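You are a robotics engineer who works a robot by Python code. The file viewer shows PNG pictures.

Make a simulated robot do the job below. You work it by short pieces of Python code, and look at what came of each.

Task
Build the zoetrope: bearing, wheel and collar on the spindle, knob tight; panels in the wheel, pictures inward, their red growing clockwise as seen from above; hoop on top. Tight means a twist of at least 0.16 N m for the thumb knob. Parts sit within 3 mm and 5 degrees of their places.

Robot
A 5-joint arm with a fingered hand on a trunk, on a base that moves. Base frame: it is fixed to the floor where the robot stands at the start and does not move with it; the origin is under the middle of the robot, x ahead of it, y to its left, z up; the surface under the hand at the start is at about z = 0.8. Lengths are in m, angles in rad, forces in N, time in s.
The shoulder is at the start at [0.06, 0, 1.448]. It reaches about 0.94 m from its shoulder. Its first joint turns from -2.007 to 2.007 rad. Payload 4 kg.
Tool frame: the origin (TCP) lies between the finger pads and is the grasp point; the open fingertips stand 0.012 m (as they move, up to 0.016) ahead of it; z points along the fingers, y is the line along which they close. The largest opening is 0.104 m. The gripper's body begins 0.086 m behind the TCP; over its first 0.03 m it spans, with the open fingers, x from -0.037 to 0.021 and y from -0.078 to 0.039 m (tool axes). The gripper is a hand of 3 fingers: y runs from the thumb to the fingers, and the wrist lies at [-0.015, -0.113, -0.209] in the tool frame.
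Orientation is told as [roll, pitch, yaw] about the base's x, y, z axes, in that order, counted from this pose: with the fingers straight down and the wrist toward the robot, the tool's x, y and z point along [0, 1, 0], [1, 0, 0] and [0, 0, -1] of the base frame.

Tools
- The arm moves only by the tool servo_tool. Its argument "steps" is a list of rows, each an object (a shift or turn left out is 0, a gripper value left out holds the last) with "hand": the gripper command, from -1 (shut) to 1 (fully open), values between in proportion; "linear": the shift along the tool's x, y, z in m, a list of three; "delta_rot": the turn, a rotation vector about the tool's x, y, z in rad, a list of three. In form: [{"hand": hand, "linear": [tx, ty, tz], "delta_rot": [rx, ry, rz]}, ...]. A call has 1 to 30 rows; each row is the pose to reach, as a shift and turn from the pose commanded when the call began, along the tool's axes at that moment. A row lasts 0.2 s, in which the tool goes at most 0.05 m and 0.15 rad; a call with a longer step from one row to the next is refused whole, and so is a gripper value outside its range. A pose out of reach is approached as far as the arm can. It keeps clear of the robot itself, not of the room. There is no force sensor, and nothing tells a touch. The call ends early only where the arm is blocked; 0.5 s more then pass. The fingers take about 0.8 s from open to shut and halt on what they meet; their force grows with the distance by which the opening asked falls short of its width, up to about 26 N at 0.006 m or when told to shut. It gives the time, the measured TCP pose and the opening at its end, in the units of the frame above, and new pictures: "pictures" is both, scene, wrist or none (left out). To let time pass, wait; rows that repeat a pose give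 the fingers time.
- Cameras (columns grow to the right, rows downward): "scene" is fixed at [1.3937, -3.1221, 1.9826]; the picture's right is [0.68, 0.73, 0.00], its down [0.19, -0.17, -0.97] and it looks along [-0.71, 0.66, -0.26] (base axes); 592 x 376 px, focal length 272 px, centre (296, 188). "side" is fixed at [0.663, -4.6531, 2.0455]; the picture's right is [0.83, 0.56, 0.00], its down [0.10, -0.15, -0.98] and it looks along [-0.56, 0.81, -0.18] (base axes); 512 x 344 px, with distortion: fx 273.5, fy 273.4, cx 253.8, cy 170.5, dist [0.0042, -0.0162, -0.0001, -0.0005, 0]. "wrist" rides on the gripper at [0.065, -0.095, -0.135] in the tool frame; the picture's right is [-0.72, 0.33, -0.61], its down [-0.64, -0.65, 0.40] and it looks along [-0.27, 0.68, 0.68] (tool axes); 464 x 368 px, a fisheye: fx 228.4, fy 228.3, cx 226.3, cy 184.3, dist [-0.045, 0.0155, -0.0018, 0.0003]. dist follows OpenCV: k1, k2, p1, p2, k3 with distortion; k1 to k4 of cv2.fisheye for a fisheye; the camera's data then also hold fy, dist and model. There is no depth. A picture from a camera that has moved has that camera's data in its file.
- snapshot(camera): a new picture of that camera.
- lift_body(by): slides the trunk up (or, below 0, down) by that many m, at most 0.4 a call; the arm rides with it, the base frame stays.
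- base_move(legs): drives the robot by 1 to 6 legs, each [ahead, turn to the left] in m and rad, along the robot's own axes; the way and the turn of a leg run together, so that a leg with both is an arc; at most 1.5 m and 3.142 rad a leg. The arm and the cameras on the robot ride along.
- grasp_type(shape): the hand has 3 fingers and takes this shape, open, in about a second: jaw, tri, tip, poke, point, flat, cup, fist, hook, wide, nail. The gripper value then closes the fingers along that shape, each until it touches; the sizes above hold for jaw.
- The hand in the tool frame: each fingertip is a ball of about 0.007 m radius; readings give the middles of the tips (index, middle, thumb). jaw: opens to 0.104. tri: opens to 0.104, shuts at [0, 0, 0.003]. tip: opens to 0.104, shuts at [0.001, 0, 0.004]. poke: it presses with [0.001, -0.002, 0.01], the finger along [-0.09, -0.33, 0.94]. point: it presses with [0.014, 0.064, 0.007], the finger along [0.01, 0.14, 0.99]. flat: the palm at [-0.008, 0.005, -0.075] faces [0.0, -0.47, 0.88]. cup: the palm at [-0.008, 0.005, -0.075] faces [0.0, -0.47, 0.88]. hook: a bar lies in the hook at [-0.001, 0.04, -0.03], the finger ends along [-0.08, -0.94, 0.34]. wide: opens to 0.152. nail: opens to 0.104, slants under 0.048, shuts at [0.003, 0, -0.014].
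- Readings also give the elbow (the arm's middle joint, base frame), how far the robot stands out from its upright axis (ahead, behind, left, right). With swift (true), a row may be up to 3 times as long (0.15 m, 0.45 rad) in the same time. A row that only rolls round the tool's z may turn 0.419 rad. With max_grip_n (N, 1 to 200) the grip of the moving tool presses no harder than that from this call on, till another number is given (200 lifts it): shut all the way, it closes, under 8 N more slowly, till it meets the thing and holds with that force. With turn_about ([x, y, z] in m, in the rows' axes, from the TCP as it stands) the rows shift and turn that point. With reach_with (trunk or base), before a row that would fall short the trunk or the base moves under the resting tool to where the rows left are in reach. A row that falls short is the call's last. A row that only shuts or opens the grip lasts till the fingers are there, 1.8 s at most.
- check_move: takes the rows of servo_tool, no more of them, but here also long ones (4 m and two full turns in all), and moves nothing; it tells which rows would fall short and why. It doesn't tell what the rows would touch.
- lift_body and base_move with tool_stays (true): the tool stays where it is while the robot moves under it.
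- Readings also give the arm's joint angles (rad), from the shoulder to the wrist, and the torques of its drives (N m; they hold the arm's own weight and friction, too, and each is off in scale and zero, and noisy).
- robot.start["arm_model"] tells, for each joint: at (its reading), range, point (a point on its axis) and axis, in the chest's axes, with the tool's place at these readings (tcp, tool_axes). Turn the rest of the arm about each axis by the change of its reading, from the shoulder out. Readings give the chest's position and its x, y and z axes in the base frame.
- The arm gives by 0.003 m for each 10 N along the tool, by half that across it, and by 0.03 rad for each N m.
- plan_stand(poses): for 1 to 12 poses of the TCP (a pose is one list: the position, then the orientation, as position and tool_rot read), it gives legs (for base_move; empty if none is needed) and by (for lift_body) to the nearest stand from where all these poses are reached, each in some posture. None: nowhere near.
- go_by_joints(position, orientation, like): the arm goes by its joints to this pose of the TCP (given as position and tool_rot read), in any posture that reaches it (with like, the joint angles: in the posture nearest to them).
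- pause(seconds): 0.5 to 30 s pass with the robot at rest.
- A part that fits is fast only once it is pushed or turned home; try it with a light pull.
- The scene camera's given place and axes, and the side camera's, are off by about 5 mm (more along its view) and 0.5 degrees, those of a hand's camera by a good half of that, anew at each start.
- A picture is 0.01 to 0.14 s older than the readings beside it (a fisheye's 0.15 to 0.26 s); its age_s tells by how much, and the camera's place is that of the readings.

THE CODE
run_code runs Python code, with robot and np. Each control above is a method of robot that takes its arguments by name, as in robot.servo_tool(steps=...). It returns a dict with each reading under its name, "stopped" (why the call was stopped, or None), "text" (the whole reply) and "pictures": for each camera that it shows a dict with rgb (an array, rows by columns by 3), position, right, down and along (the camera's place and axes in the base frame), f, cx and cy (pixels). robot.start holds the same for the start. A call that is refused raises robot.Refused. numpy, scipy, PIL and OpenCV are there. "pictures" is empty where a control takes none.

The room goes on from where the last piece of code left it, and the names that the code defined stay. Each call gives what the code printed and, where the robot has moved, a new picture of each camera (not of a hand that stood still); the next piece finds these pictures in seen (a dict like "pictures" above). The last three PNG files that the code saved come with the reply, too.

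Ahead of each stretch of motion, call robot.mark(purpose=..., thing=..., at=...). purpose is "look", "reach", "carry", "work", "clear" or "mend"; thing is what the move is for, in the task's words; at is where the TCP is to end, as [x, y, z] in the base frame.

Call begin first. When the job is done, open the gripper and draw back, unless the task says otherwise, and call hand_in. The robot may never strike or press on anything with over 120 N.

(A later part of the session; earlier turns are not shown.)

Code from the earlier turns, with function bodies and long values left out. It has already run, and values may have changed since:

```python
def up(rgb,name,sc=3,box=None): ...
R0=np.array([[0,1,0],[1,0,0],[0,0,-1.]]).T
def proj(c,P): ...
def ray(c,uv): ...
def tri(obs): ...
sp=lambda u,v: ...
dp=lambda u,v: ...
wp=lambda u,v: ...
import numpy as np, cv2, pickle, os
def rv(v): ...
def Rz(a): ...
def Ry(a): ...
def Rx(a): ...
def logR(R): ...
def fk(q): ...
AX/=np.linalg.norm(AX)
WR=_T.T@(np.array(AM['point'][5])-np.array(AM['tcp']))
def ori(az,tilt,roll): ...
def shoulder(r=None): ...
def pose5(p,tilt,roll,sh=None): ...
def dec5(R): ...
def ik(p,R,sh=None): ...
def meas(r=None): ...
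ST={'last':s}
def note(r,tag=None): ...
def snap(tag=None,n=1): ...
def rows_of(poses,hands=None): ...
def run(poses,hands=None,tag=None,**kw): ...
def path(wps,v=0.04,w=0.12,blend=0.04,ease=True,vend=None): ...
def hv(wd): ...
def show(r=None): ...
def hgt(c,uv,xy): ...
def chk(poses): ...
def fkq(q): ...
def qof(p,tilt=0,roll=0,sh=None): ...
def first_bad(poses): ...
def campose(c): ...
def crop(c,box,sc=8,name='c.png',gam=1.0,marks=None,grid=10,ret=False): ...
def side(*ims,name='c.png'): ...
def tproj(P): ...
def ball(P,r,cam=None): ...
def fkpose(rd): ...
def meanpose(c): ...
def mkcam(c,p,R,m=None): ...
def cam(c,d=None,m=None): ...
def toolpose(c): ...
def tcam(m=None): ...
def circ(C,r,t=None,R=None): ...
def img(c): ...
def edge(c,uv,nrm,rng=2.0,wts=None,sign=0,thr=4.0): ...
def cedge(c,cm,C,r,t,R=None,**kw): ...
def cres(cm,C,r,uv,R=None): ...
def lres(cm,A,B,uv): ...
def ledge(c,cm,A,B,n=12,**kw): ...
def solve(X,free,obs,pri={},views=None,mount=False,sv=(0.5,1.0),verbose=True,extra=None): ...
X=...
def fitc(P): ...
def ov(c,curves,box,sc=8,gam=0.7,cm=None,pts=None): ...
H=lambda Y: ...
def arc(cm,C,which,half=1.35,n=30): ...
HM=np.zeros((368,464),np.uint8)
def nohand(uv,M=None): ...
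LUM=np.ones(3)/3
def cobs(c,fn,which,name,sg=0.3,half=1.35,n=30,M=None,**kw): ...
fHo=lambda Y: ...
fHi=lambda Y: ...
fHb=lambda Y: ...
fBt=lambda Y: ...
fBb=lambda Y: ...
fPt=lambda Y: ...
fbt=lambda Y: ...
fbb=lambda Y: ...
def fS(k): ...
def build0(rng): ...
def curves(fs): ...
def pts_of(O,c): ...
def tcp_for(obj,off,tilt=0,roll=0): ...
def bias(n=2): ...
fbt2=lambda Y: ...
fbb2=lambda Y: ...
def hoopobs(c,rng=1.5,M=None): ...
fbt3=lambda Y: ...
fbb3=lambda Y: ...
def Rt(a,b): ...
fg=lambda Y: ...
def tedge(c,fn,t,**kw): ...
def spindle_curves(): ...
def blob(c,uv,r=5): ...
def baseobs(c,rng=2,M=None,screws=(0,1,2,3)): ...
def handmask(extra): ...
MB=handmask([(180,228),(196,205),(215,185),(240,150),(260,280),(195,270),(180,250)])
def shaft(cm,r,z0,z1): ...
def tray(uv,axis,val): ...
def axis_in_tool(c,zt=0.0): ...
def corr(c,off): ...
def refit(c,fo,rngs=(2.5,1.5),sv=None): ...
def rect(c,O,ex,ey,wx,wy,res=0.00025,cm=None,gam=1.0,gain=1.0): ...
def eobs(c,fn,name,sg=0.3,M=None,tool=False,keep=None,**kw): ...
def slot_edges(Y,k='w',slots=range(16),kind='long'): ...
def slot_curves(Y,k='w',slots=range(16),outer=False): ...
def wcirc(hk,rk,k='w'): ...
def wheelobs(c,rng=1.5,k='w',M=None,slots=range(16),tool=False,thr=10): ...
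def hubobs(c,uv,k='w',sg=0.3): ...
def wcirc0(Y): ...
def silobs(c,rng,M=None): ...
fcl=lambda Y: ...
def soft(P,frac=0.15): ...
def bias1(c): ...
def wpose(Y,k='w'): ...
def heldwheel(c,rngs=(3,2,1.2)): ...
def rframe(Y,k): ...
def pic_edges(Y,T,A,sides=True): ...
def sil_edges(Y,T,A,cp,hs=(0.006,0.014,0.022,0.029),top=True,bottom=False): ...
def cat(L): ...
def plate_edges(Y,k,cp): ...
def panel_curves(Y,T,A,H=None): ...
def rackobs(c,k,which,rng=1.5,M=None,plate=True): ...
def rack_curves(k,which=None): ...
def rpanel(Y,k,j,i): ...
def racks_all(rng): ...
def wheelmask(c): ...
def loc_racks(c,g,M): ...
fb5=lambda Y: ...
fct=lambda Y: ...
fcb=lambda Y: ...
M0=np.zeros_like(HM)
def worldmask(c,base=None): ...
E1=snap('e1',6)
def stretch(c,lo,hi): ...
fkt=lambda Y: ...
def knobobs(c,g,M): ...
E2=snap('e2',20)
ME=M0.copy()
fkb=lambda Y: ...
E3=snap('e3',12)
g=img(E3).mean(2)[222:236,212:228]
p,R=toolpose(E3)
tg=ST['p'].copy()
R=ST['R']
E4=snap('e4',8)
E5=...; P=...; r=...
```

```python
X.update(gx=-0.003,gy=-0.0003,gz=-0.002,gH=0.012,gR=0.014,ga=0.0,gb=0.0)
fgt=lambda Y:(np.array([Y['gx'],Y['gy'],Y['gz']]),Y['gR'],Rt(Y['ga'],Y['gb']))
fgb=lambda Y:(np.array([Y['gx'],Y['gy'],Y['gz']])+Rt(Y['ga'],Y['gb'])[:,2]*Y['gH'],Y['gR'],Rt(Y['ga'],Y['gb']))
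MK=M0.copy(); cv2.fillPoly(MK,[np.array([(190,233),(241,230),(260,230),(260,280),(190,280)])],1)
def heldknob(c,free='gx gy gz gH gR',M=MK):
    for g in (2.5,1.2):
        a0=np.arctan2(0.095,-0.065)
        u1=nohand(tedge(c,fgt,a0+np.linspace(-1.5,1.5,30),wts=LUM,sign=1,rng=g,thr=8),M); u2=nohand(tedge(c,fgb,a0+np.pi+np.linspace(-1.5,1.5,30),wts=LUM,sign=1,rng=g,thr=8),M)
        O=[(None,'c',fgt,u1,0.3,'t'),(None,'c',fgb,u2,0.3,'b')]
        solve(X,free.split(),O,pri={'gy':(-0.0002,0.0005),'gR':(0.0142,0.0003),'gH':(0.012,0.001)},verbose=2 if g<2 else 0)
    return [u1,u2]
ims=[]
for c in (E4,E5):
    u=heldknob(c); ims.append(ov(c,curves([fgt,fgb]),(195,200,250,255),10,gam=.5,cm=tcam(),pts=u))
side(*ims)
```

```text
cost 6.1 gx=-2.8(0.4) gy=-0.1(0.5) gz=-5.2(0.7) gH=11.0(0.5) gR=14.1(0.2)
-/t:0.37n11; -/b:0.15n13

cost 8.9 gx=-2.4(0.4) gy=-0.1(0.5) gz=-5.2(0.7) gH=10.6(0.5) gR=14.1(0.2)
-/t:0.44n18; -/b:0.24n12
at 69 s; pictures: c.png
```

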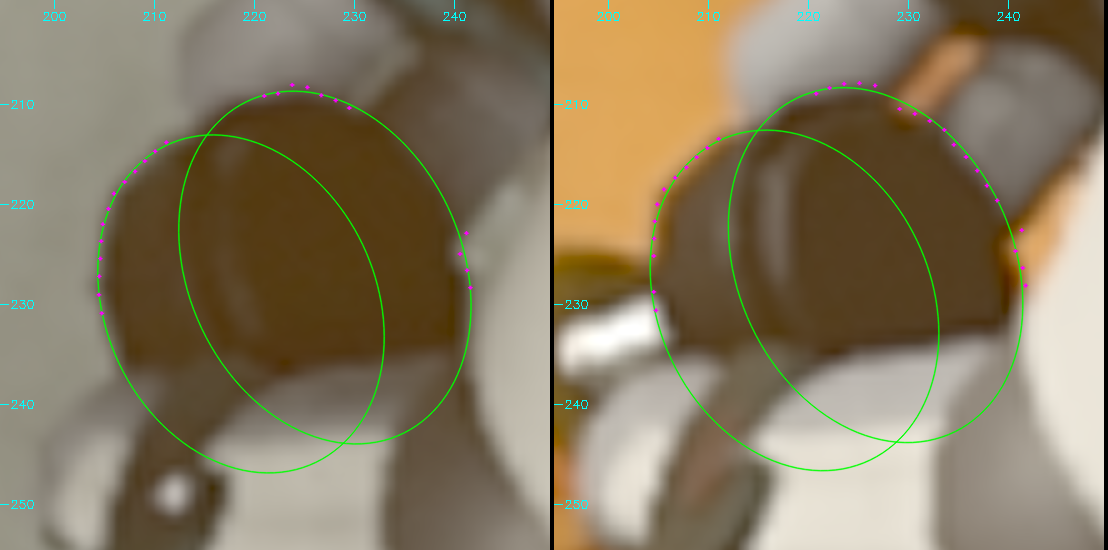

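```python
OFF=np.array([-0.0022,-0.0005,0.012]); e=corr(E5,OFF); print(e)
t1=ST['p']+e+[0,0,-0.005]; t2=t1.copy(); t2[2]=0.9205
r=run(path([(t1,0,0),(t2,0,0)],v=0.003,blend=0.001,ease=False)); show(); print(r['fingertips']); E6=snap('e6',10)
def locw(c,M=None,rngs=(2,1.2)):
    M=MB if M is None else M
    refit(c,lambda c,g:loc_racks(c,g,worldmask(c,M))+wheelobs(c,g,M=M),rngs=rngs)
locw(E6); print(axis_in_tool(E6,OFF[2]),corr(E6,OFF),toolpose(E6)[0])
u=heldknob(E6); side(ov(E6,curves([fgt,fgb]),(185,200,250,255),10,gam=.6,cm=tcam(),pts=u),crop(E6,(185,200,250,255),10,gam=.6,ret=True))
```

```text
[0.0007 0.0014 0.    ]
t 70.1 pos [0.3067 0.1952 0.9202] cmd [0.3069 0.1965 0.9205] d(mm) [-0.2 -1.3 -0.3] dR(mrad) [-5.4  2.3 -1. ] az,tilt,roll [ 0.62  -0.005 -0.005] w 0.0211
  q [-0.621, 1.216, 0.0, 2.402, 0.0, -1.117, -0.005] tau [-0.15, -13.87, -0.85, 0.46, 0.06, -0.64, -0.04] base [-0.0009, 0.0002, 0.004] chest [0.0007, 0.0001, 1.3786]
[[0.006, 0.0157, 0.0039], [-0.0114, 0.0167, 0.004], [-0.0002, -0.021, 0.0034]]
cost 26.0 
e6/Lpic:0.15n24; e6/Lsil:0.18n39; e6/Lpl:0.29n5; e6/Rpic:0.16n24; e6/Rsil:0.13n44; e6/Rpl:0.19n8; e6/Ho:0.14n29; e6/Hi:0.06n26; e6/sl:0.43n96; e6/se:0.36n24
e6 [ 0.1 -0.   2.4  0.2 -0.5  1. ]; 
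[-0.0031 -0.0013  0.012 ] [-0.0001 -0.0012  0.    ] [0.3076 0.1955 0.9223]
cost 5.9 gx=-2.7(0.4) gy=-0.1(0.5) gz=-5.6(0.7) gH=10.9(0.5) gR=14.1(0.2)
-/t:0.37n18; -/b:0.13n11
at 70 s; pictures: scene, wrist, side, c.png
```

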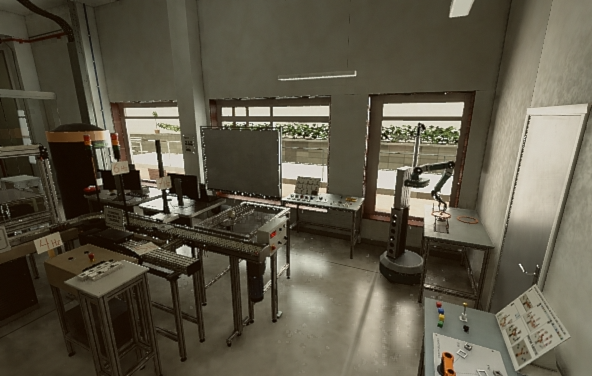

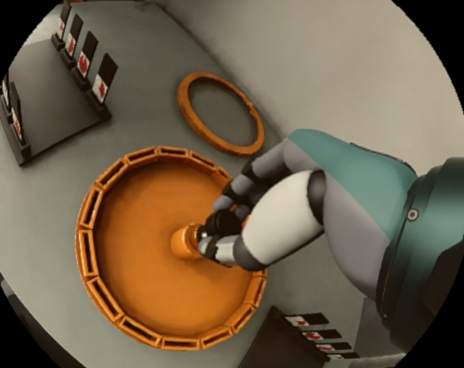

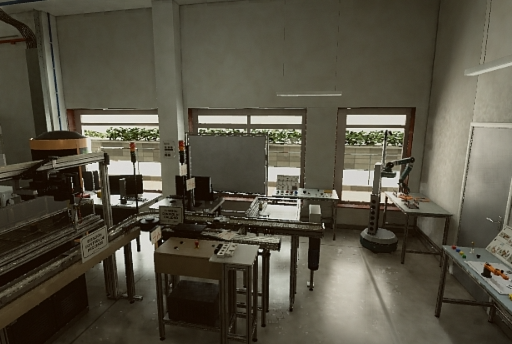

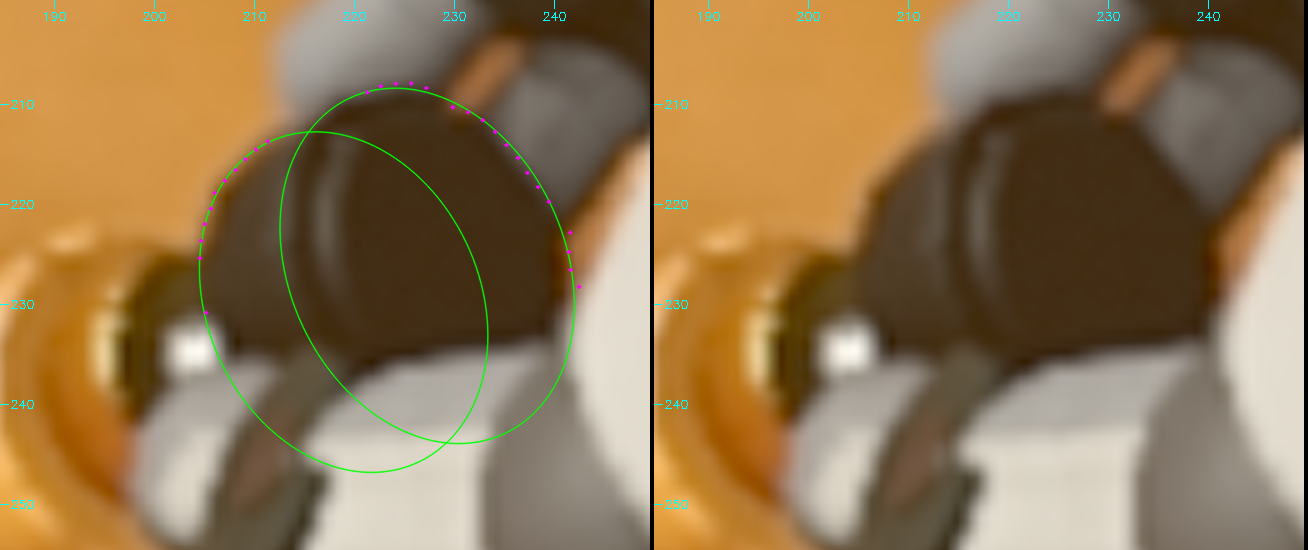

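```python
t1=ST['p']+[-0.0001,-0.0009,-0.001]; t2=t1+[0,0,-0.003]
P=[(p,pose5(p,0,0)[0]) for p in (t1,t1*.3+t2*.7,t2,t2)]
r=run(P); show(); print(r['fingertips']); E7=snap('e7',10)
locw(E7); print(axis_in_tool(E7,OFF[2]),corr(E7,OFF),toolpose(E7)[0])
u=heldknob(E7); side(ov(E7,curves([fgt,fgb]),(185,200,250,255),10,gam=.6,cm=tcam(),pts=u),crop(E7,(185,200,250,255),10,gam=.6,ret=True))
```

```text
t 70.9 pos [0.307  0.1948 0.9168] cmd [0.3068 0.1956 0.9165] d(mm) [ 0.2 -0.8  0.3] dR(mrad) [-6.5  3.9  0.5] az,tilt,roll [ 0.62  -0.007 -0.005] w 0.0214
  q [-0.62, 1.229, 0.0, 2.393, 0.0, -1.121, -0.005] tau [0.45, -13.96, -0.82, 0.38, 0.03, -1.19, -0.07] base [-0.0009, 0.0002, 0.004] chest [0.0006, 0.0005, 1.3784]
[[0.006, 0.0157, 0.0039], [-0.0114, 0.0167, 0.004], [0.0003, -0.0205, 0.0031]]
cost 16.4 
e7/Lpic:0.13n24; e7/Lsil:0.18n37; e7/Lpl:0.24n6; e7/Rpic:0.17n24; e7/Rsil:0.13n44; e7/Rpl:0.25n8; e7/Ho:0.10n29; e7/Hi:0.10n27; e7/sl:0.32n97; e7/se:0.34n24
e7 [-0.  -0.   1.4  0.3 -0.3  0.8]; 
[-0.0027 -0.0005  0.012 ] [ 0.0003 -0.0005  0.    ] [0.3072 0.1948 0.9176]
cost 6.7 gx=-2.5(0.4) gy=-0.1(0.5) gz=-5.6(0.7) gH=10.4(0.5) gR=14.0(0.2)
-/t:0.31n18; -/b:0.24n9
at 71 s; pictures: scene, wrist, side, c.png
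```

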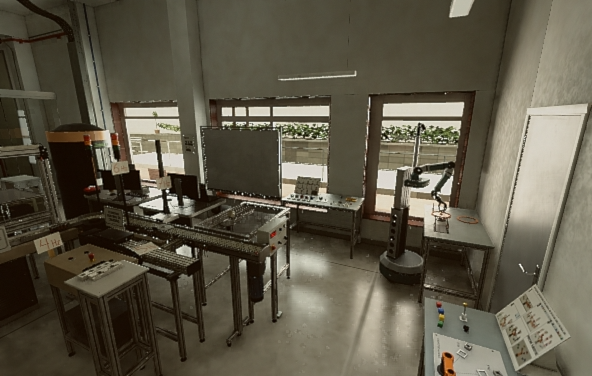

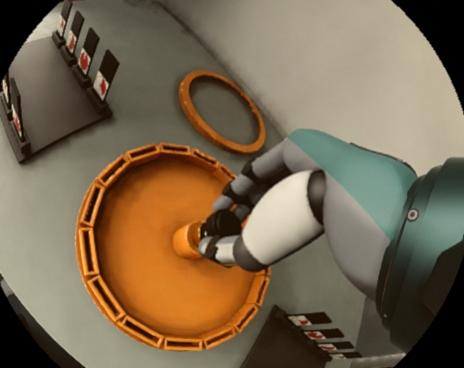

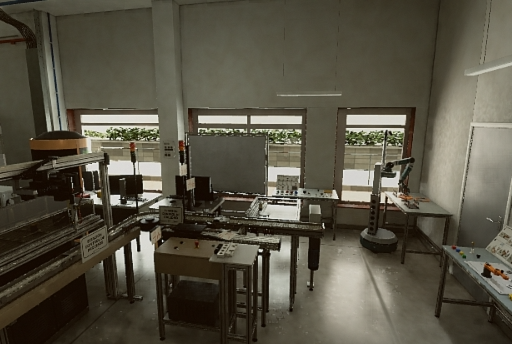

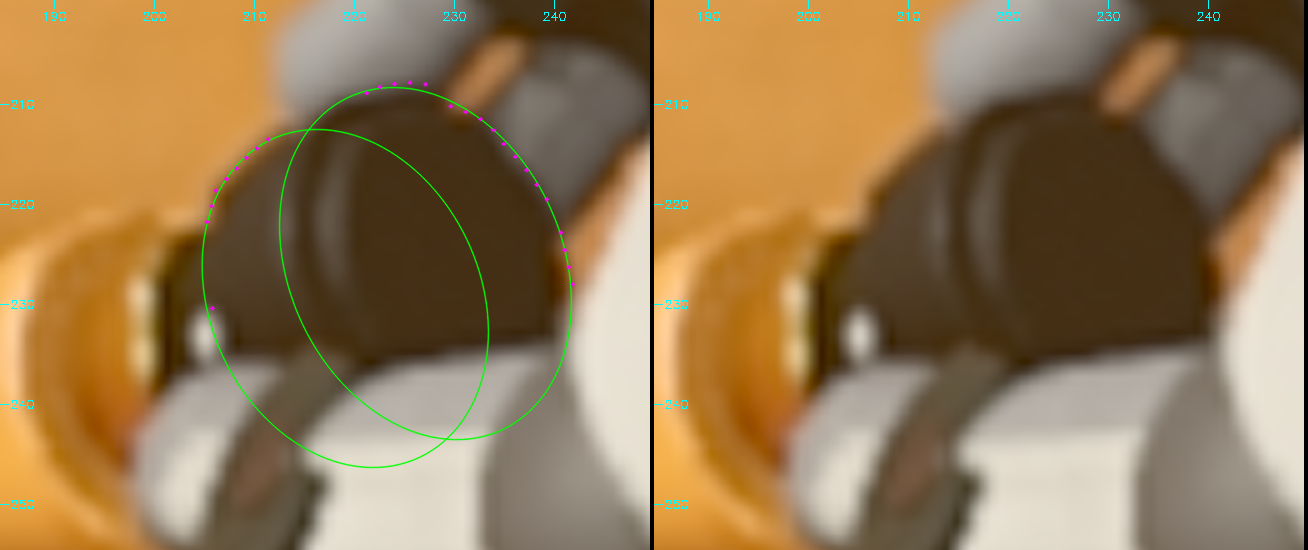

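```python
def force(r=None,base=(0.0,-14.0,1.2,-0.78,0.0)):
    r=r or ST['last']; q=r['joint angles']; tau=np.array(r['joint torques'])[[0,1,3,5,6]]-np.array(base)
    J=jac(q); W=1/np.array([.3,.35,.22,.06,.04]); A=-J[:3].T
    F=np.linalg.lstsq(np.vstack([A*W[:,None],np.eye(3)/30]),np.r_[tau*W,0,0,0],rcond=None)[0]; return fk(q)[1].T@F*[1,1,-1],tau-A@F
def jac(q):
    q=np.array(q,float); p0,R0_=fk(q); J=[]
    for i in(0,1,3,5,6):
        d=q.copy(); d[i]+=1e-5; p,R=fk(d); J.append(np.r_[p-p0,logR(R@R0_.T)]/1e-5)
    return np.array(J).T
print('F (left, out, up)',force())
t2=ST['p']+[-0.0002,-0.0004,-0.003]; P=[(p,pose5(p,0,0)[0]) for p in (ST['p']*.3+t2*.7,t2,t2)]
r=run(P); show(); print(r['fingertips'],force()); E8=snap('e8',10)
locw(E8); print(axis_in_tool(E8,OFF[2]),corr(E8,OFF),toolpose(E8)[0])
u=heldknob(E8); side(ov(E8,curves([fgt,fgb]),(185,200,250,255),10,gam=.6,cm=tcam(),pts=u),crop(E8,(185,200,250,255),10,gam=.6,ret=True))
```

```text
F (left, out, up) (array([ 1.8489, -1.6361,  0.0269]), array([-0.1528,  0.7917,  0.0706, -0.0685, -0.0242]))
t 71.6 pos [0.3067 0.1957 0.9149] cmd [0.3066 0.1952 0.9135] d(mm) [0.1 0.5 1.4] dR(mrad) [-6.2  1.7  2.4] az,tilt,roll [ 0.619 -0.005 -0.007] w 0.0216
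  q [-0.62, 1.234, 0.0, 2.389, 0.0, -1.124, -0.007] tau [1.23, -14.31, -0.54, 0.04, -0.04, -1.22, -0.09] base [-0.0009, 0.0002, 0.004] chest [0.0003, 0.0005, 1.3785]
[[0.006, 0.0157, 0.0039], [-0.0114, 0.0167, 0.004], [0.0003, -0.0205, 0.0031]] (array([ 3.5391, -2.1836,  0.564 ]), array([ 0.088 ,  0.5377,  0.0419, -0.0411,  0.0137]))
cost 12.8 
e8/Lpic:0.16n24; e8/Lsil:0.20n37; e8/Lpl:0.19n5; e8/Rpic:0.15n24; e8/Rsil:0.13n44; e8/Rpl:0.17n8; e8/Ho:0.14n29; e8/Hi:0.08n29; e8/sl:0.29n97; e8/se:0.42n24
e8 [-0.3 -0.4  0.5  0.3  0.1  0. ]; 
[-0.0027 -0.0004  0.012 ] [ 0.0004 -0.0003  0.    ] [0.3071 0.1946 0.9154]
cost 10.4 gx=-2.3(0.4) gy=-0.2(0.5) gz=-5.0(0.7) gH=11.6(0.6) gR=14.2(0.2)
-/t:0.33n19; -/b:0.51n10
at 72 s; pictures: scene, wrist, side, c.png
```

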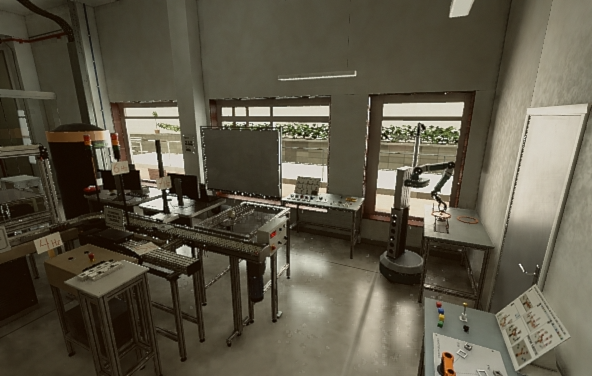

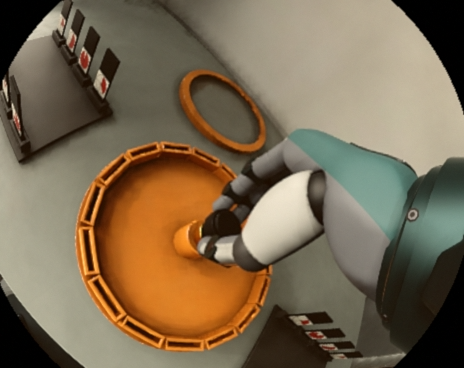

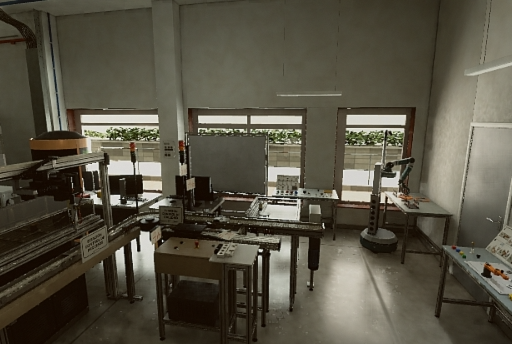

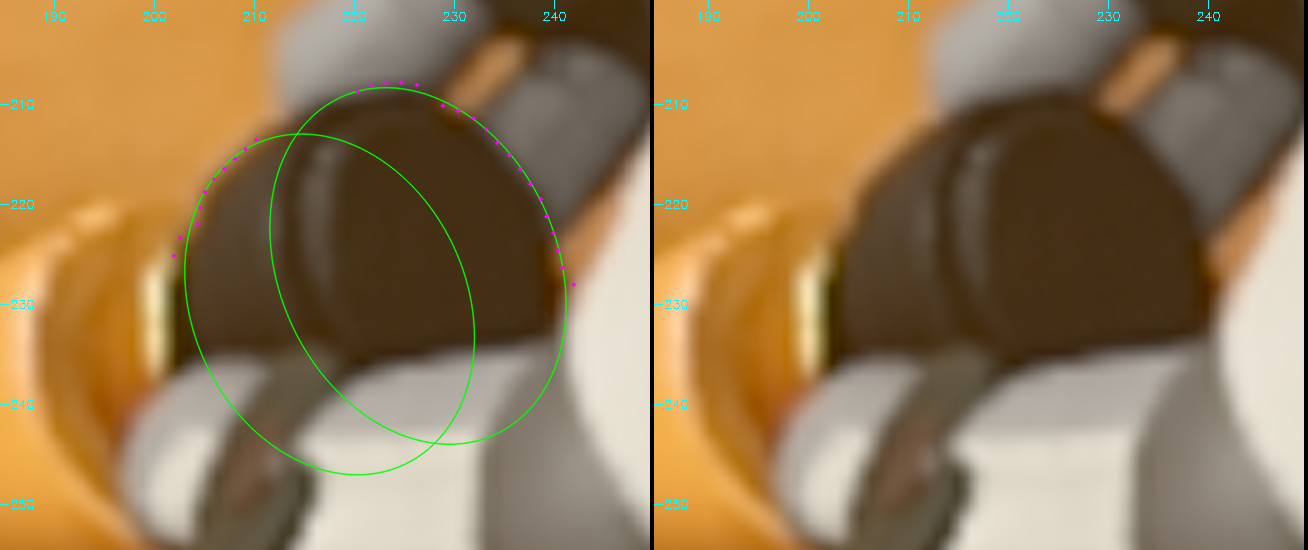

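```python
t2=ST['p']+[-0.0006,0.0003,-0.003]; P=[(p,pose5(p,0,0)[0]) for p in (ST['p']*.3+t2*.7,t2,t2)]
r=run(P); show(); print(r['fingertips'],force()); E9=snap('e9',10)
locw(E9); print(axis_in_tool(E9,OFF[2]),corr(E9,OFF),toolpose(E9)[0])
u=heldknob(E9); side(ov(E9,curves([fgt,fgb]),(185,200,250,255),10,gam=.6,cm=tcam(),pts=u),crop(E9,(185,200,250,255),10,gam=.6,ret=True))
```

```text
t 72.3 pos [0.3075 0.195  0.9142] cmd [0.306  0.1955 0.9105] d(mm) [ 1.5 -0.5  3.7] dR(mrad) [-3.2 -2.3  2.1] az,tilt,roll [ 0.62   0.    -0.007] w 0.0215
  q [-0.62, 1.241, 0.0, 2.384, 0.0, -1.131, -0.005] tau [1.54, -12.17, -0.49, 0.12, -0.01, -0.16, -0.27] base [-0.0009, 0.0002, 0.004] chest [-0.0, 0.0002, 1.3787]
[[0.006, 0.0157, 0.0039], [-0.0115, 0.0165, 0.0037], [0.0003, -0.0205, 0.0031]] (array([ 5.2905, -1.6695,  8.586 ]), array([-0.1593, -0.0757, -0.0035,  0.0019, -0.0255]))
cost 12.7 
e9/Lpic:0.16n24; e9/Lsil:0.20n37; e9/Lpl:0.19n5; e9/Rpic:0.18n24; e9/Rsil:0.14n44; e9/Rpl:0.18n7; e9/Ho:0.11n29; e9/Hi:0.10n27; e9/sl:0.29n95; e9/se:0.39n24
e9 [-0.2  0.  -0.3 -0.2  1.1 -0.2]; 
[-0.003  -0.0006  0.012 ] [ 0.0004 -0.0008  0.    ] [0.3071 0.195  0.9142]
cost 18.8 gx=-3.3(0.4) gy=-0.3(0.5) gz=-5.6(0.7) gH=13.1(0.6) gR=14.4(0.2)
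-/t:0.44n18; -/b:0.72n12
at 72 s; pictures: scene, wrist, side, c.png
```

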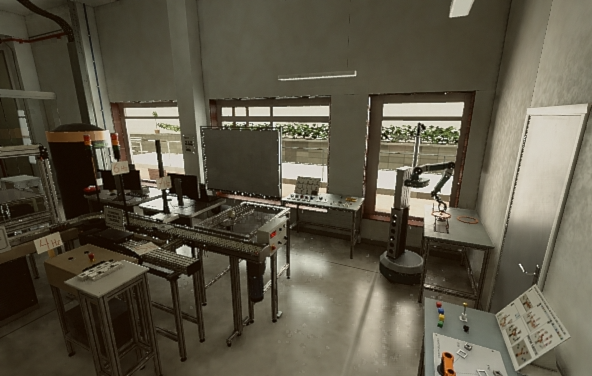

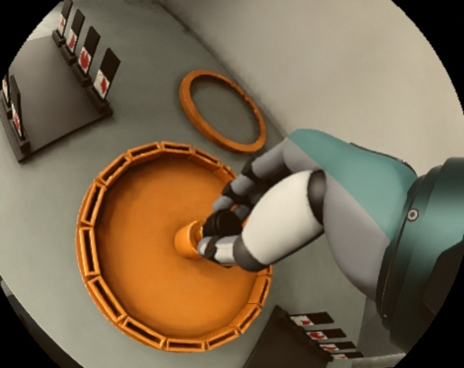

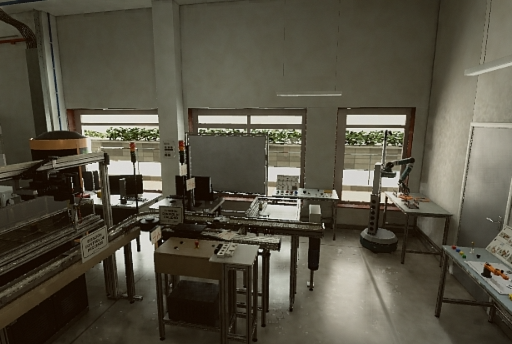

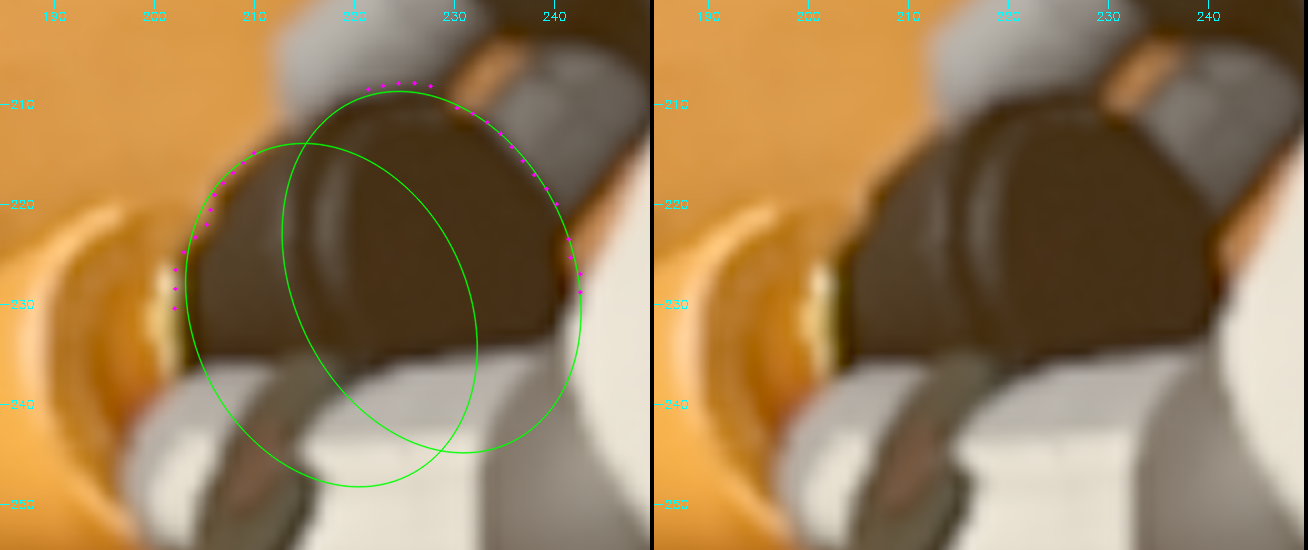

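```python
from scipy.optimize import brentq
def pose_y(Pw,off,phi,sh=None,lean=0.0):
    """tool point off at Pw, closing line level (or leaning), hand tipped by phi about it; returns p,R,yaw"""
    sh=shoulder() if sh is None else sh; Pw=np.asarray(Pw,float); off=np.asarray(off,float)
    def mk(yaw): R=Rz(yaw)@Ry(-lean)@R0@Ry(phi); return Pw-R@off,R
    def f(yaw):
        p,R=mk(yaw); w=(p+R@WR-sh)[:2]; a=(R@AX)[:2]; return np.arctan2(w[0]*a[1]-w[1]*a[0],w@a)
    y0=np.arctan2(Pw[1]-sh[1],Pw[0]-sh[0]); ys=y0+np.linspace(-1.5,1.5,61); fs=np.array([f(y) for y in ys])
    ks=[k for k in range(60) if fs[k]<=0<fs[k+1] and fs[k+1]-fs[k]<1.5]; k=min(ks,key=lambda k:abs(ys[k]-y0))
    yaw=brentq(f,ys[k],ys[k+1]); return (*mk(yaw),yaw)
PIV=np.array([-0.0027,-0.0004,0.0037]); Pw=ST['p']+ST['R']@PIV+np.array([-0.0004,0.0005,0.0018])
for phi in (-.8,-.6,-.4,-.2,0,.2,.4,.6,.8):
    p,R,yaw=pose_y(Pw,PIV,phi); print(phi,round(np.degrees(yaw),1),np.round(dec5(R),2),ik(p,R))
```

```text
-0.8 86.5 [ 0.75  0.33 -1.04] [ 0.749   1.5324  2.342  -1.7135]
-0.6 78.6 [ 0.73  0.21 -0.85] [ 0.7292  1.4093  2.3814 -1.5002]
-0.4 67.5 [ 0.7   0.1  -0.61] [ 0.7018  1.3122  2.3923 -1.3072]
-0.2 52.9 [ 0.67  0.03 -0.32] [ 0.6658  1.2548  2.3882 -1.1733]
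0 35.8 [ 0.63 -0.   -0.  ] [ 0.6252  1.2439  2.3855 -1.1336]
0.2 19.0 [0.59 0.03 0.32] [ 0.5887  1.2808  2.3891 -1.2001]
0.4 4.9 [0.56 0.1  0.61] [ 0.5628  1.362   2.3866 -1.3513]
0.6 -5.5 [0.55 0.21 0.85] [ 0.5477  1.4765  2.3611 -1.5471]
0.8 -12.6 [0.54 0.33 1.04] [ 0.5402  1.6076  2.3032 -1.7499]
at 72 s; pictures: none, as the robot has not moved
```

```python
robot.mark(purpose='work',thing='thumb knob',at=[0.307,0.195,0.914])
P=[pose_y(Pw,PIV,ph)[:2] for ph in (0.01,0.05,0.11,0.17,0.23,0.28,0.305,0.31)]
print(first_bad(P)); r=run(P,max_grip_n=8); show(); print(r['fingertips']); F1=snap('f1',10)
locw(F1); p,R=toolpose(F1); print(p+R@PIV,Pw)
X.update(kx=X['sx'],ky=X['sy'],kz=0.9198,kz0=0.909,kR=0.0141)
side(ov(F1,curves([fkt,fkb]),(185,195,255,260),9,gam=.6),crop(F1,(185,195,255,260),9,gam=.6,ret=True))
```

```text
(None, None)
t 74.2 pos [0.3079 0.1949 0.9129] cmd [0.307  0.1951 0.9129] d(mm) [ 0.9 -0.2 -0. ] dR(mrad) [-3.1  0.4  0.6] az,tilt,roll [0.571 0.059 0.485] w 0.0212
  q [-0.569, 1.318, 0.0, 2.389, 0.0, -1.269, 0.485] tau [0.76, -13.05, -0.4, 1.05, -0.01, -0.81, 0.01] base [-0.0009, 0.0002, 0.004] chest [0.0004, 0.0002, 1.3786]
[[0.006, 0.0157, 0.0039], [-0.0123, 0.0166, 0.0035], [-0.001, -0.0215, 0.0026]]
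cost 25.9 
f1/Lpic:0.17n16; f1/Lsil:0.12n25; f1/Rpl:0.39n15; f1/Ho:0.15n30; f1/Hi:0.13n30; f1/sl:0.39n98; f1/se:0.43n25
f1 [-0.7  0.2  0.5 -2.6  0.8  3.4]; 
[0.3075 0.1932 0.9094] [0.3068 0.1936 0.9086]
at 74 s; pictures: scene, wrist, side, c.png
```

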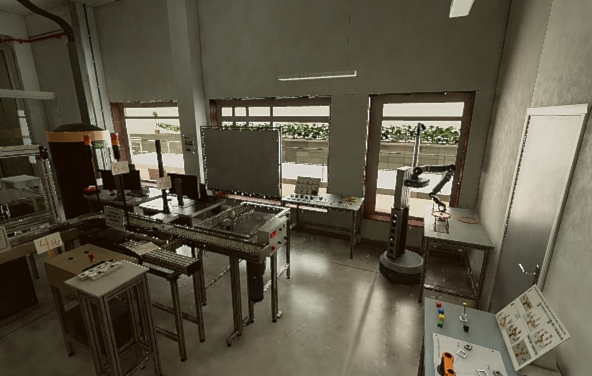

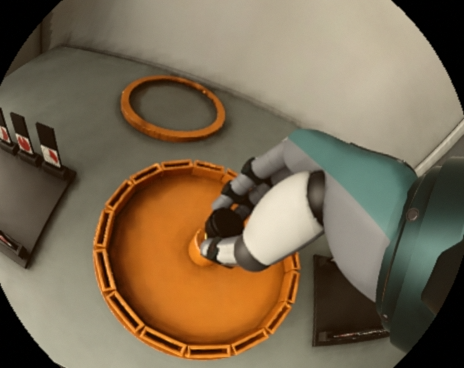

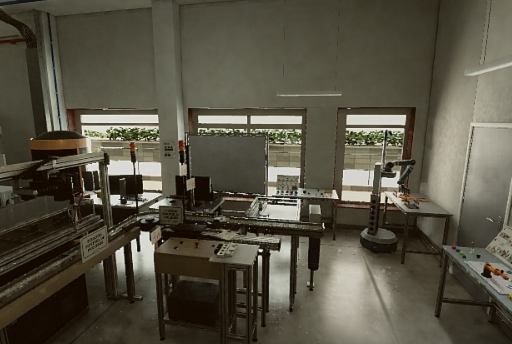

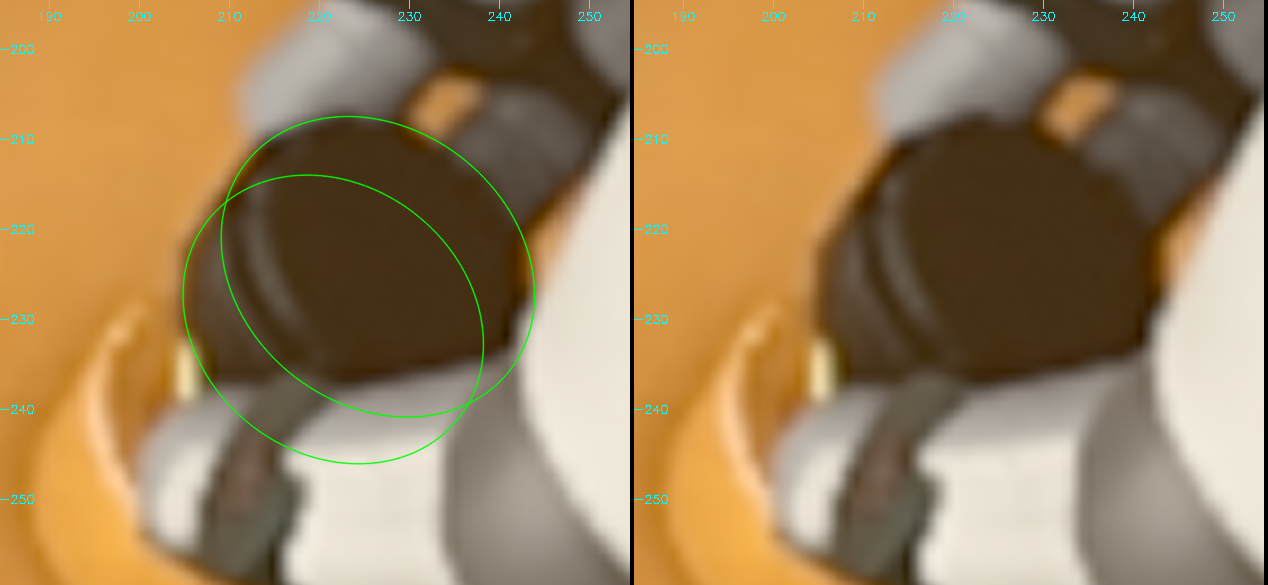

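```python
r=run([(ST['p'].copy(),ST['R'].copy())],[hv(0.044)])
P=soft(path([(ST['p']+[0,0,0.016],0.05,0.42),((X['sx']-0.019,X['sy']-0.012,0.955),0,0)],v=0.03,blend=0.01)); r=run(P); show()
r=note(robot.grasp_type(shape='poke')); show(); print(r['fingertips']); F2=snap('f2',10)
MP=M0.copy(); cv2.fillPoly(MP,[np.array([(205,200),(240,130),(300,110),(464,140),(464,368),(385,355),(372,305),(335,280),(320,250),(268,290),(225,280),(205,250)])],1)
locw(F2,MP)
up(F2['rgb'],'w.png',2)
side(ov(F2,curves([fkt,fkb]),(170,195,240,260),9,gam=.6),crop(F2,(170,195,240,260),9,gam=.6,ret=True))
```

```text
t 77.0 pos [0.2888 0.18   0.9548] cmd [0.2894 0.1802 0.955 ] d(mm) [-0.6 -0.2 -0.2] dR(mrad) [ 0.2  1.4 -1.3] az,tilt,roll [ 0.615 -0.001  0.002] w 0.0431
  q [-0.613, 1.131, 0.0, 2.534, 0.0, -1.169, -0.002] tau [-0.49, -13.73, -1.04, 1.19, 0.0, -0.78, -0.03] base [-0.0009, 0.0002, 0.004] chest [0.0006, 0.0002, 1.3785]
t 78.6 pos [0.2896 0.1791 0.9533] cmd [0.2894 0.1802 0.955 ] d(mm) [ 0.2 -1.1 -1.7] dR(mrad) [-1.4  0.2 -1.3] az,tilt,roll [ 0.613 -0.001 -0.002] w 0.0
  q [-0.611, 1.131, 0.0, 2.534, 0.0, -1.169, -0.003] tau [-0.12, -13.37, -0.4, 1.61, -0.04, -0.66, -0.02] base [-0.0009, 0.0002, 0.004] chest [0.0007, 0.0002, 1.3785]
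[[0.0022, 0.0051, 0.0041], [-0.009, -0.0043, -0.0432], [0.0123, 0.0019, -0.0379]]
cost 14.4 
f2/Lpic:0.14n24; f2/Lsil:0.18n44; f2/Lpl:0.13n12; f2/Rpic:0.19n24; f2/Rsil:0.13n44; f2/Rpl:0.21n11; f2/Ho:0.14n25; f2/Hi:0.07n24; f2/sl:0.30n92; f2/se:0.29n24
f2 [-0.2 -0.4  1.2 -0.1 -0.2  0.7];
at 79 s; pictures: scene, wrist, side, w.png, c.png
```

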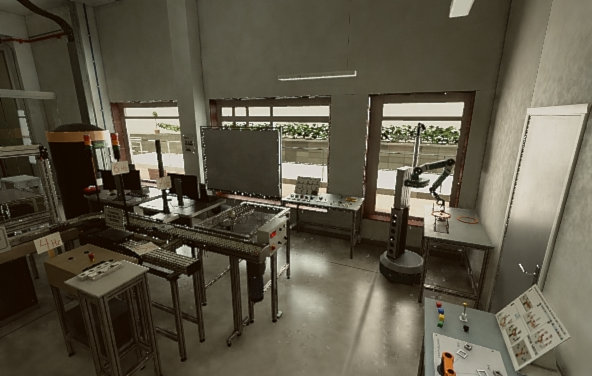

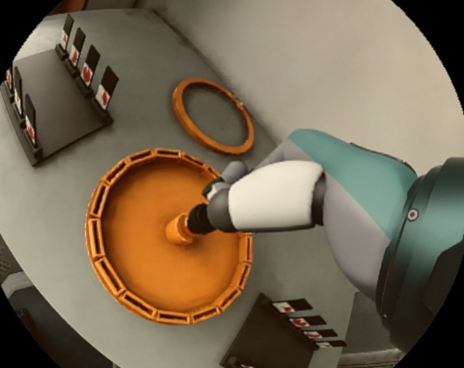

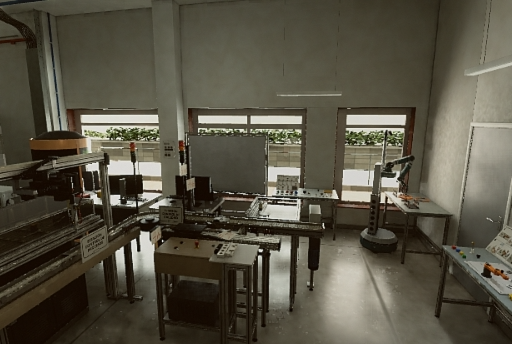

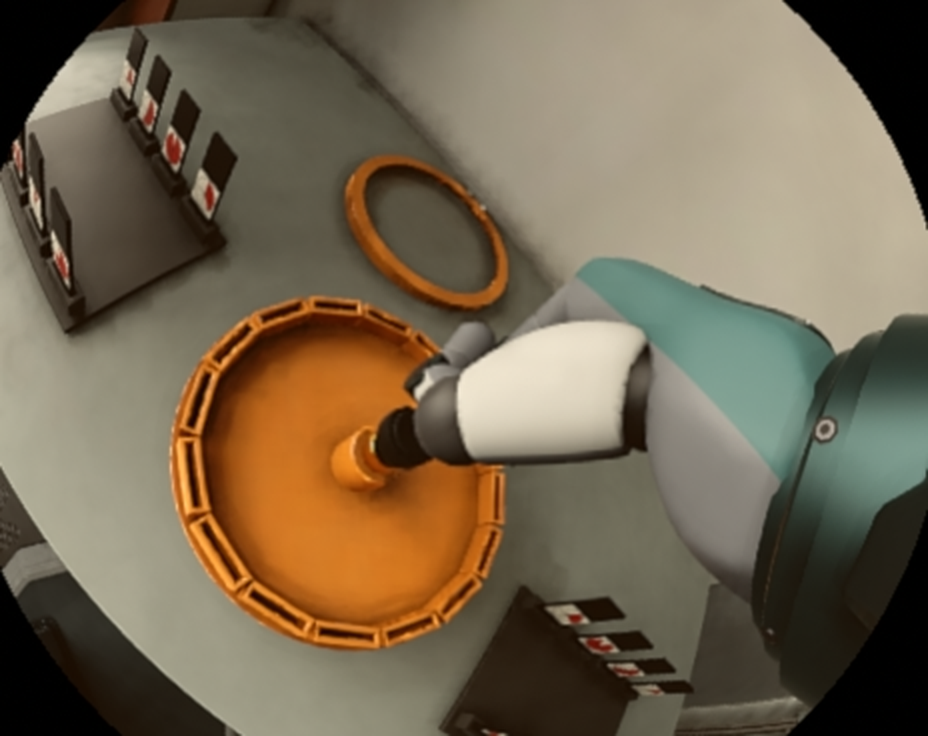

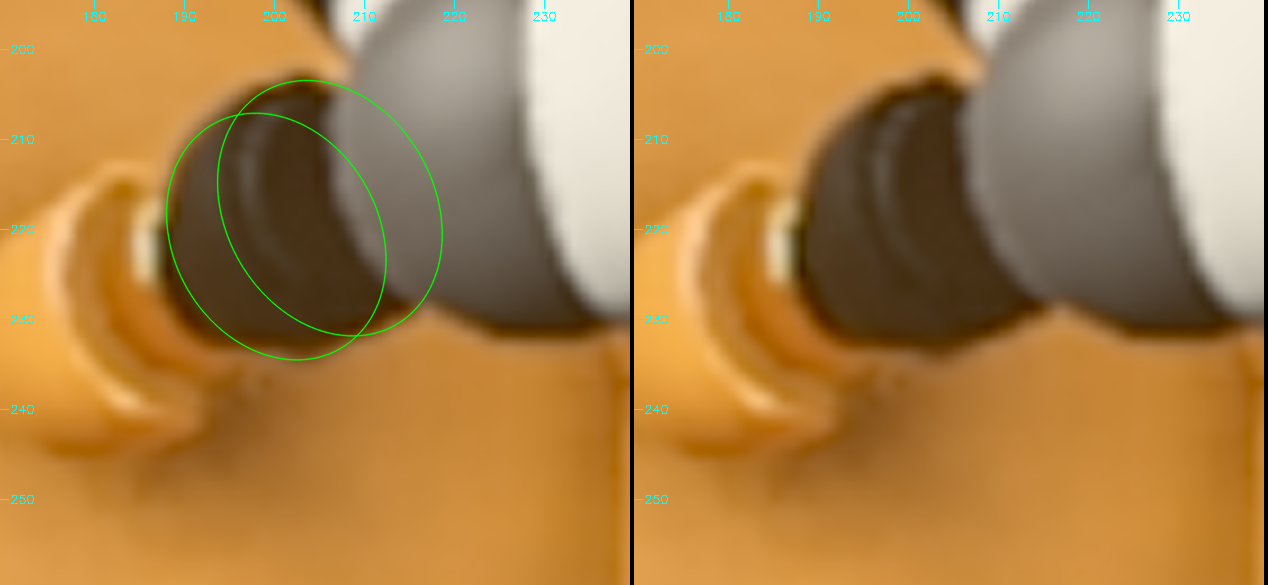

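```python
BALL=np.array([0.0022,0.0051,0.0041]); KC=np.array([X['sx']-0.0008,X['sy']+0.0009])
def orb(th,rho,z,tilt=0.28):
    p=tcp_for((KC[0]+rho*np.cos(th),KC[1]+rho*np.sin(th),z),BALL,tilt,0); return p,pose5(p,tilt,0)[0]
def knobz(c,M,g=2):
    for g in (g,1.2):
        O=cobs(c,fkb,'near','kb',wts=LUM,sign=1,rng=g,M=M,half=1.5,thr=10); solve(X,['kz0'],O,verbose=0)
    return X['kz0'],O
print(knobz(F2,M0)[0])
p0,R=orb(0.5,0.028,0.9145)
P=path([(p0+[0,0,0.03],0.28,0),(p0,0.28,0)],v=0.025,blend=0.015)
ths=np.linspace(0.5,-2*np.pi,22)[1:]; P+=[orb(t,np.interp(-t,[-0.5,0.3],[0.028,0.0182]),0.9143) for t in ths]; P+=[P[-1]]
print(len(P),first_bad(P[:30]))
robot.mark(purpose='work',thing='thumb knob',at=[float(v) for v in P[-1][0]])
r=run(P); show(); print(r['fingertips']); F3=snap('f3',10)
locw(F3,MP); p,R=toolpose(F3); b=p+R@np.array(r['fingertips'][0]); print('ball rel',b-[X['sx'],X['sy'],0])
print(force(base=(0,-13.2,1.9,-0.95,0)))
side(ov(F3,curves([fkt,fkb]),(170,200,240,270),9,gam=.6),crop(F3,(170,200,240,270),9,gam=.6,ret=True))
```

```text
0.9079526686229553
27 (None, None)
t 84.5 pos [0.3241 0.1888 0.9165] cmd [0.3219 0.1879 0.9168] d(mm) [ 2.2  0.9 -0.3] dR(mrad) [-3.2 -2.1 -0.5] az,tilt,roll [ 0.573  0.28  -0.005] w 0.0
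  q [-0.574, 1.426, 0.0, 2.367, 0.0, -1.576, -0.003] tau [-0.09, -12.95, -0.51, 3.23, 0.04, -0.62, -0.03] base [-0.0009, 0.0002, 0.004] chest [0.0008, 0.0004, 1.3785]
[[0.0016, 0.0047, 0.004], [-0.0094, -0.0038, -0.047], [0.0059, -0.0031, -0.0417]]
cost 15.2 
f3/Lpic:0.17n18; f3/Lsil:0.20n32; f3/Rpic:0.14n24; f3/Rsil:0.15n44; f3/Rpl:0.17n4; f3/Ho:0.21n30; f3/Hi:0.13n30; f3/sl:0.33n100; f3/se:0.55n23
f3 [-0.4 -0.4  0.2 -0.6 -0.1  0.7]; 
ball rel [0.019  0.0003 0.9141]
(array([ 0.0997,  2.2636, -1.5868]), array([-0.0839, -0.6677,  0.0731,  0.0364, -0.0136]))
at 84 s; pictures: scene, wrist, side, c.png
```

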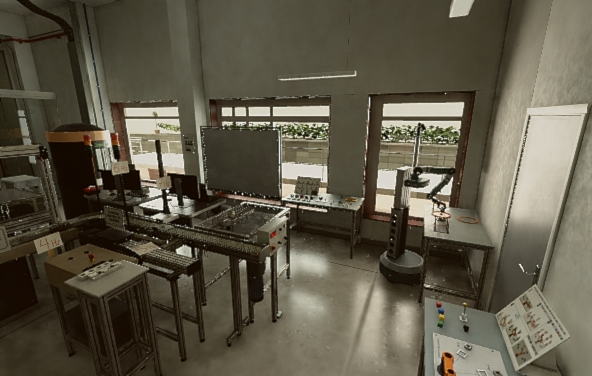

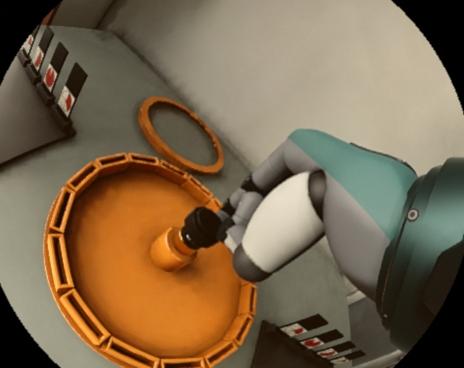

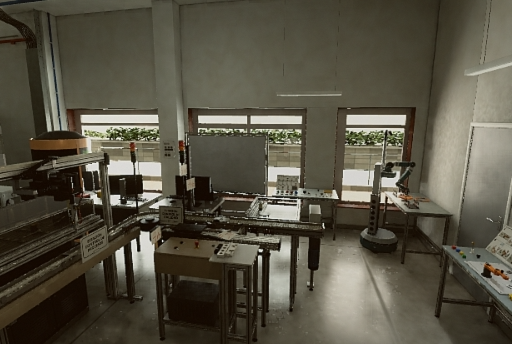

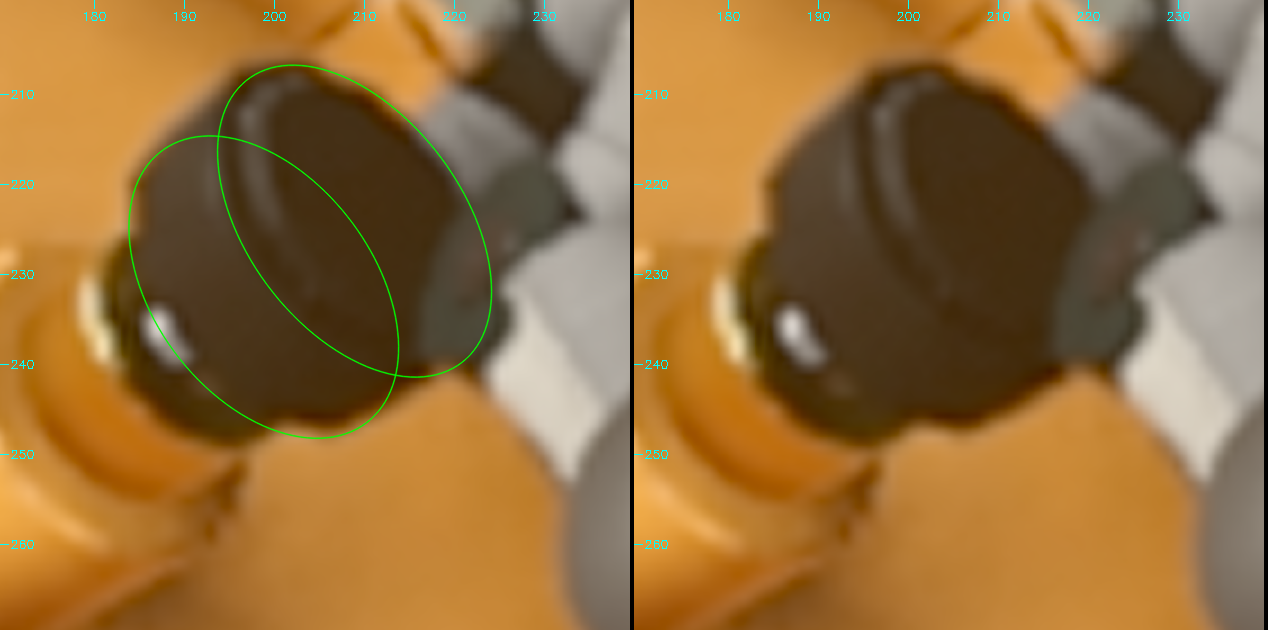

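```python
MF=M0.copy(); cv2.fillPoly(MF,[np.array([(214,210),(235,195),(260,200),(260,270),(218,243),(213,235)])],1); cv2.fillPoly(MF,[np.array([(170,224),(186,224),(203,245),(200,260),(170,260)])],1)
def knobfit(c,M=None):
    M=MF if M is None else M
    for g in (2,1.2):
        O=knobobs(c,g,M); solve(X,['kz','kz0'],O,verbose=0)
    return round(X['kz']*1e3,1),round(X['kz0']*1e3,1)
print(knobfit(F3)); print(proj(cam(F3),[[X['sx']-0.002,X['sy']-0.002,z] for z in(0.898,0.901,0.904)]))
ths=np.linspace(0,-2*np.pi,19)[1:]; P=[orb(t,0.0168,0.9140) for t in ths]; P+=[P[-1]]
r=run(P); show(); print(r['fingertips']); F4=snap('f4',10)
locw(F4,MP); p,R=toolpose(F4); b=p+R@np.array(r['fingertips'][0]); print('ball rel',b-[X['sx'],X['sy'],0])
print(force(base=(0,-13.2,1.9,-0.95,0))); print(knobfit(F4))
side(crop(F3,(170,200,240,270),9,gam=.6,ret=True),crop(F4,(170,200,240,270),9,gam=.6,ret=True))
```

```text
(np.float64(920.0), np.float64(908.0))
[[191.199  239.5827]
 [193.5164 237.9462]
 [195.8889 236.2672]]
STOPPED stopped in row 17: the arm was blocked; the commanded pose is now the measured one
clock: 88.2
position: [0.3073, 0.2083, 0.9162]
tool_rot: [0.012, -0.282, 0.626]
grip_width: 0.0
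shape: poke
fingertips: [[0.0014, 0.0088, 0.0051], [-0.0094, -0.0038, -0.047], [0.0059, -0.0031, -0.0417]]
joint angles: [-0.639, 1.433, 0.0, 2.365, 0.0, -1.583, 0.019]
joint torques: [1.1, -13.09, -0.63, 2.68, 0.02, -1.02, -0.03]
elbow: [0.3352, 0.2069, 1.388]
joints allow a turn about the tool's z of: [0.0, 0.0]
trunk travel left (down, up): [-0.892, 0.098]
robot x, y, heading: [-0.001, 0.0002, 0.004]
stands out: [0.415, 0.286, 0.326, 0.326]
chest position: [-0.002, 0.0037, 1.3777]
chest axes: [[1.0, 0.0004, 0.0022], [-0.0004, 1.0, -0.003], [-0.0022, 0.003, 1.0]]
stopped in row 17: the arm was blocked; the commanded pose is now the measured one
t 88.2 pos [0.3073 0.2083 0.9162] cmd [0.3205 0.1879 0.9165] d(mm) [-13.2  20.4  -0.3] dR(mrad) [10.6  4.9 50.9] az,tilt,roll [0.638 0.282 0.014] w 0.0
  q [-0.639, 1.433, 0.0, 2.365, 0.0, -1.583, 0.019] tau [1.1, -13.09, -0.63, 2.68, 0.02, -1.02, -0.03] base [-0.001, 0.0002, 0.004] chest [-0.002, 0.0037, 1.3777]
[[0.0014, 0.0088, 0.0051], [-0.0094, -0.0038, -0.047], [0.0059, -0.0031, -0.0417]]
cost 94.3 
f4/Lpic:1.14n8; f4/Lpl:0.89n2; f4/Rpic:0.27n19; f4/Rsil:0.89n22; f4/Ho:0.77n19; f4/Hi:0.81n10; f4/sl:0.74n35; f4/se:0.90n2
f4 [ 0.2 -0.9 -0.5  1.5 -0.2 -5.1]; 
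ball rel [0.0067 0.0224 0.9127]
(array([ 2.5516,  0.9108, -2.4434]), array([ 0.2996,  0.0384, -0.0086,  0.006 ,  0.0488]))
(np.float64(920.0), np.float64(908.1))
at 88 s; pictures: scene, wrist, side, c.png
```

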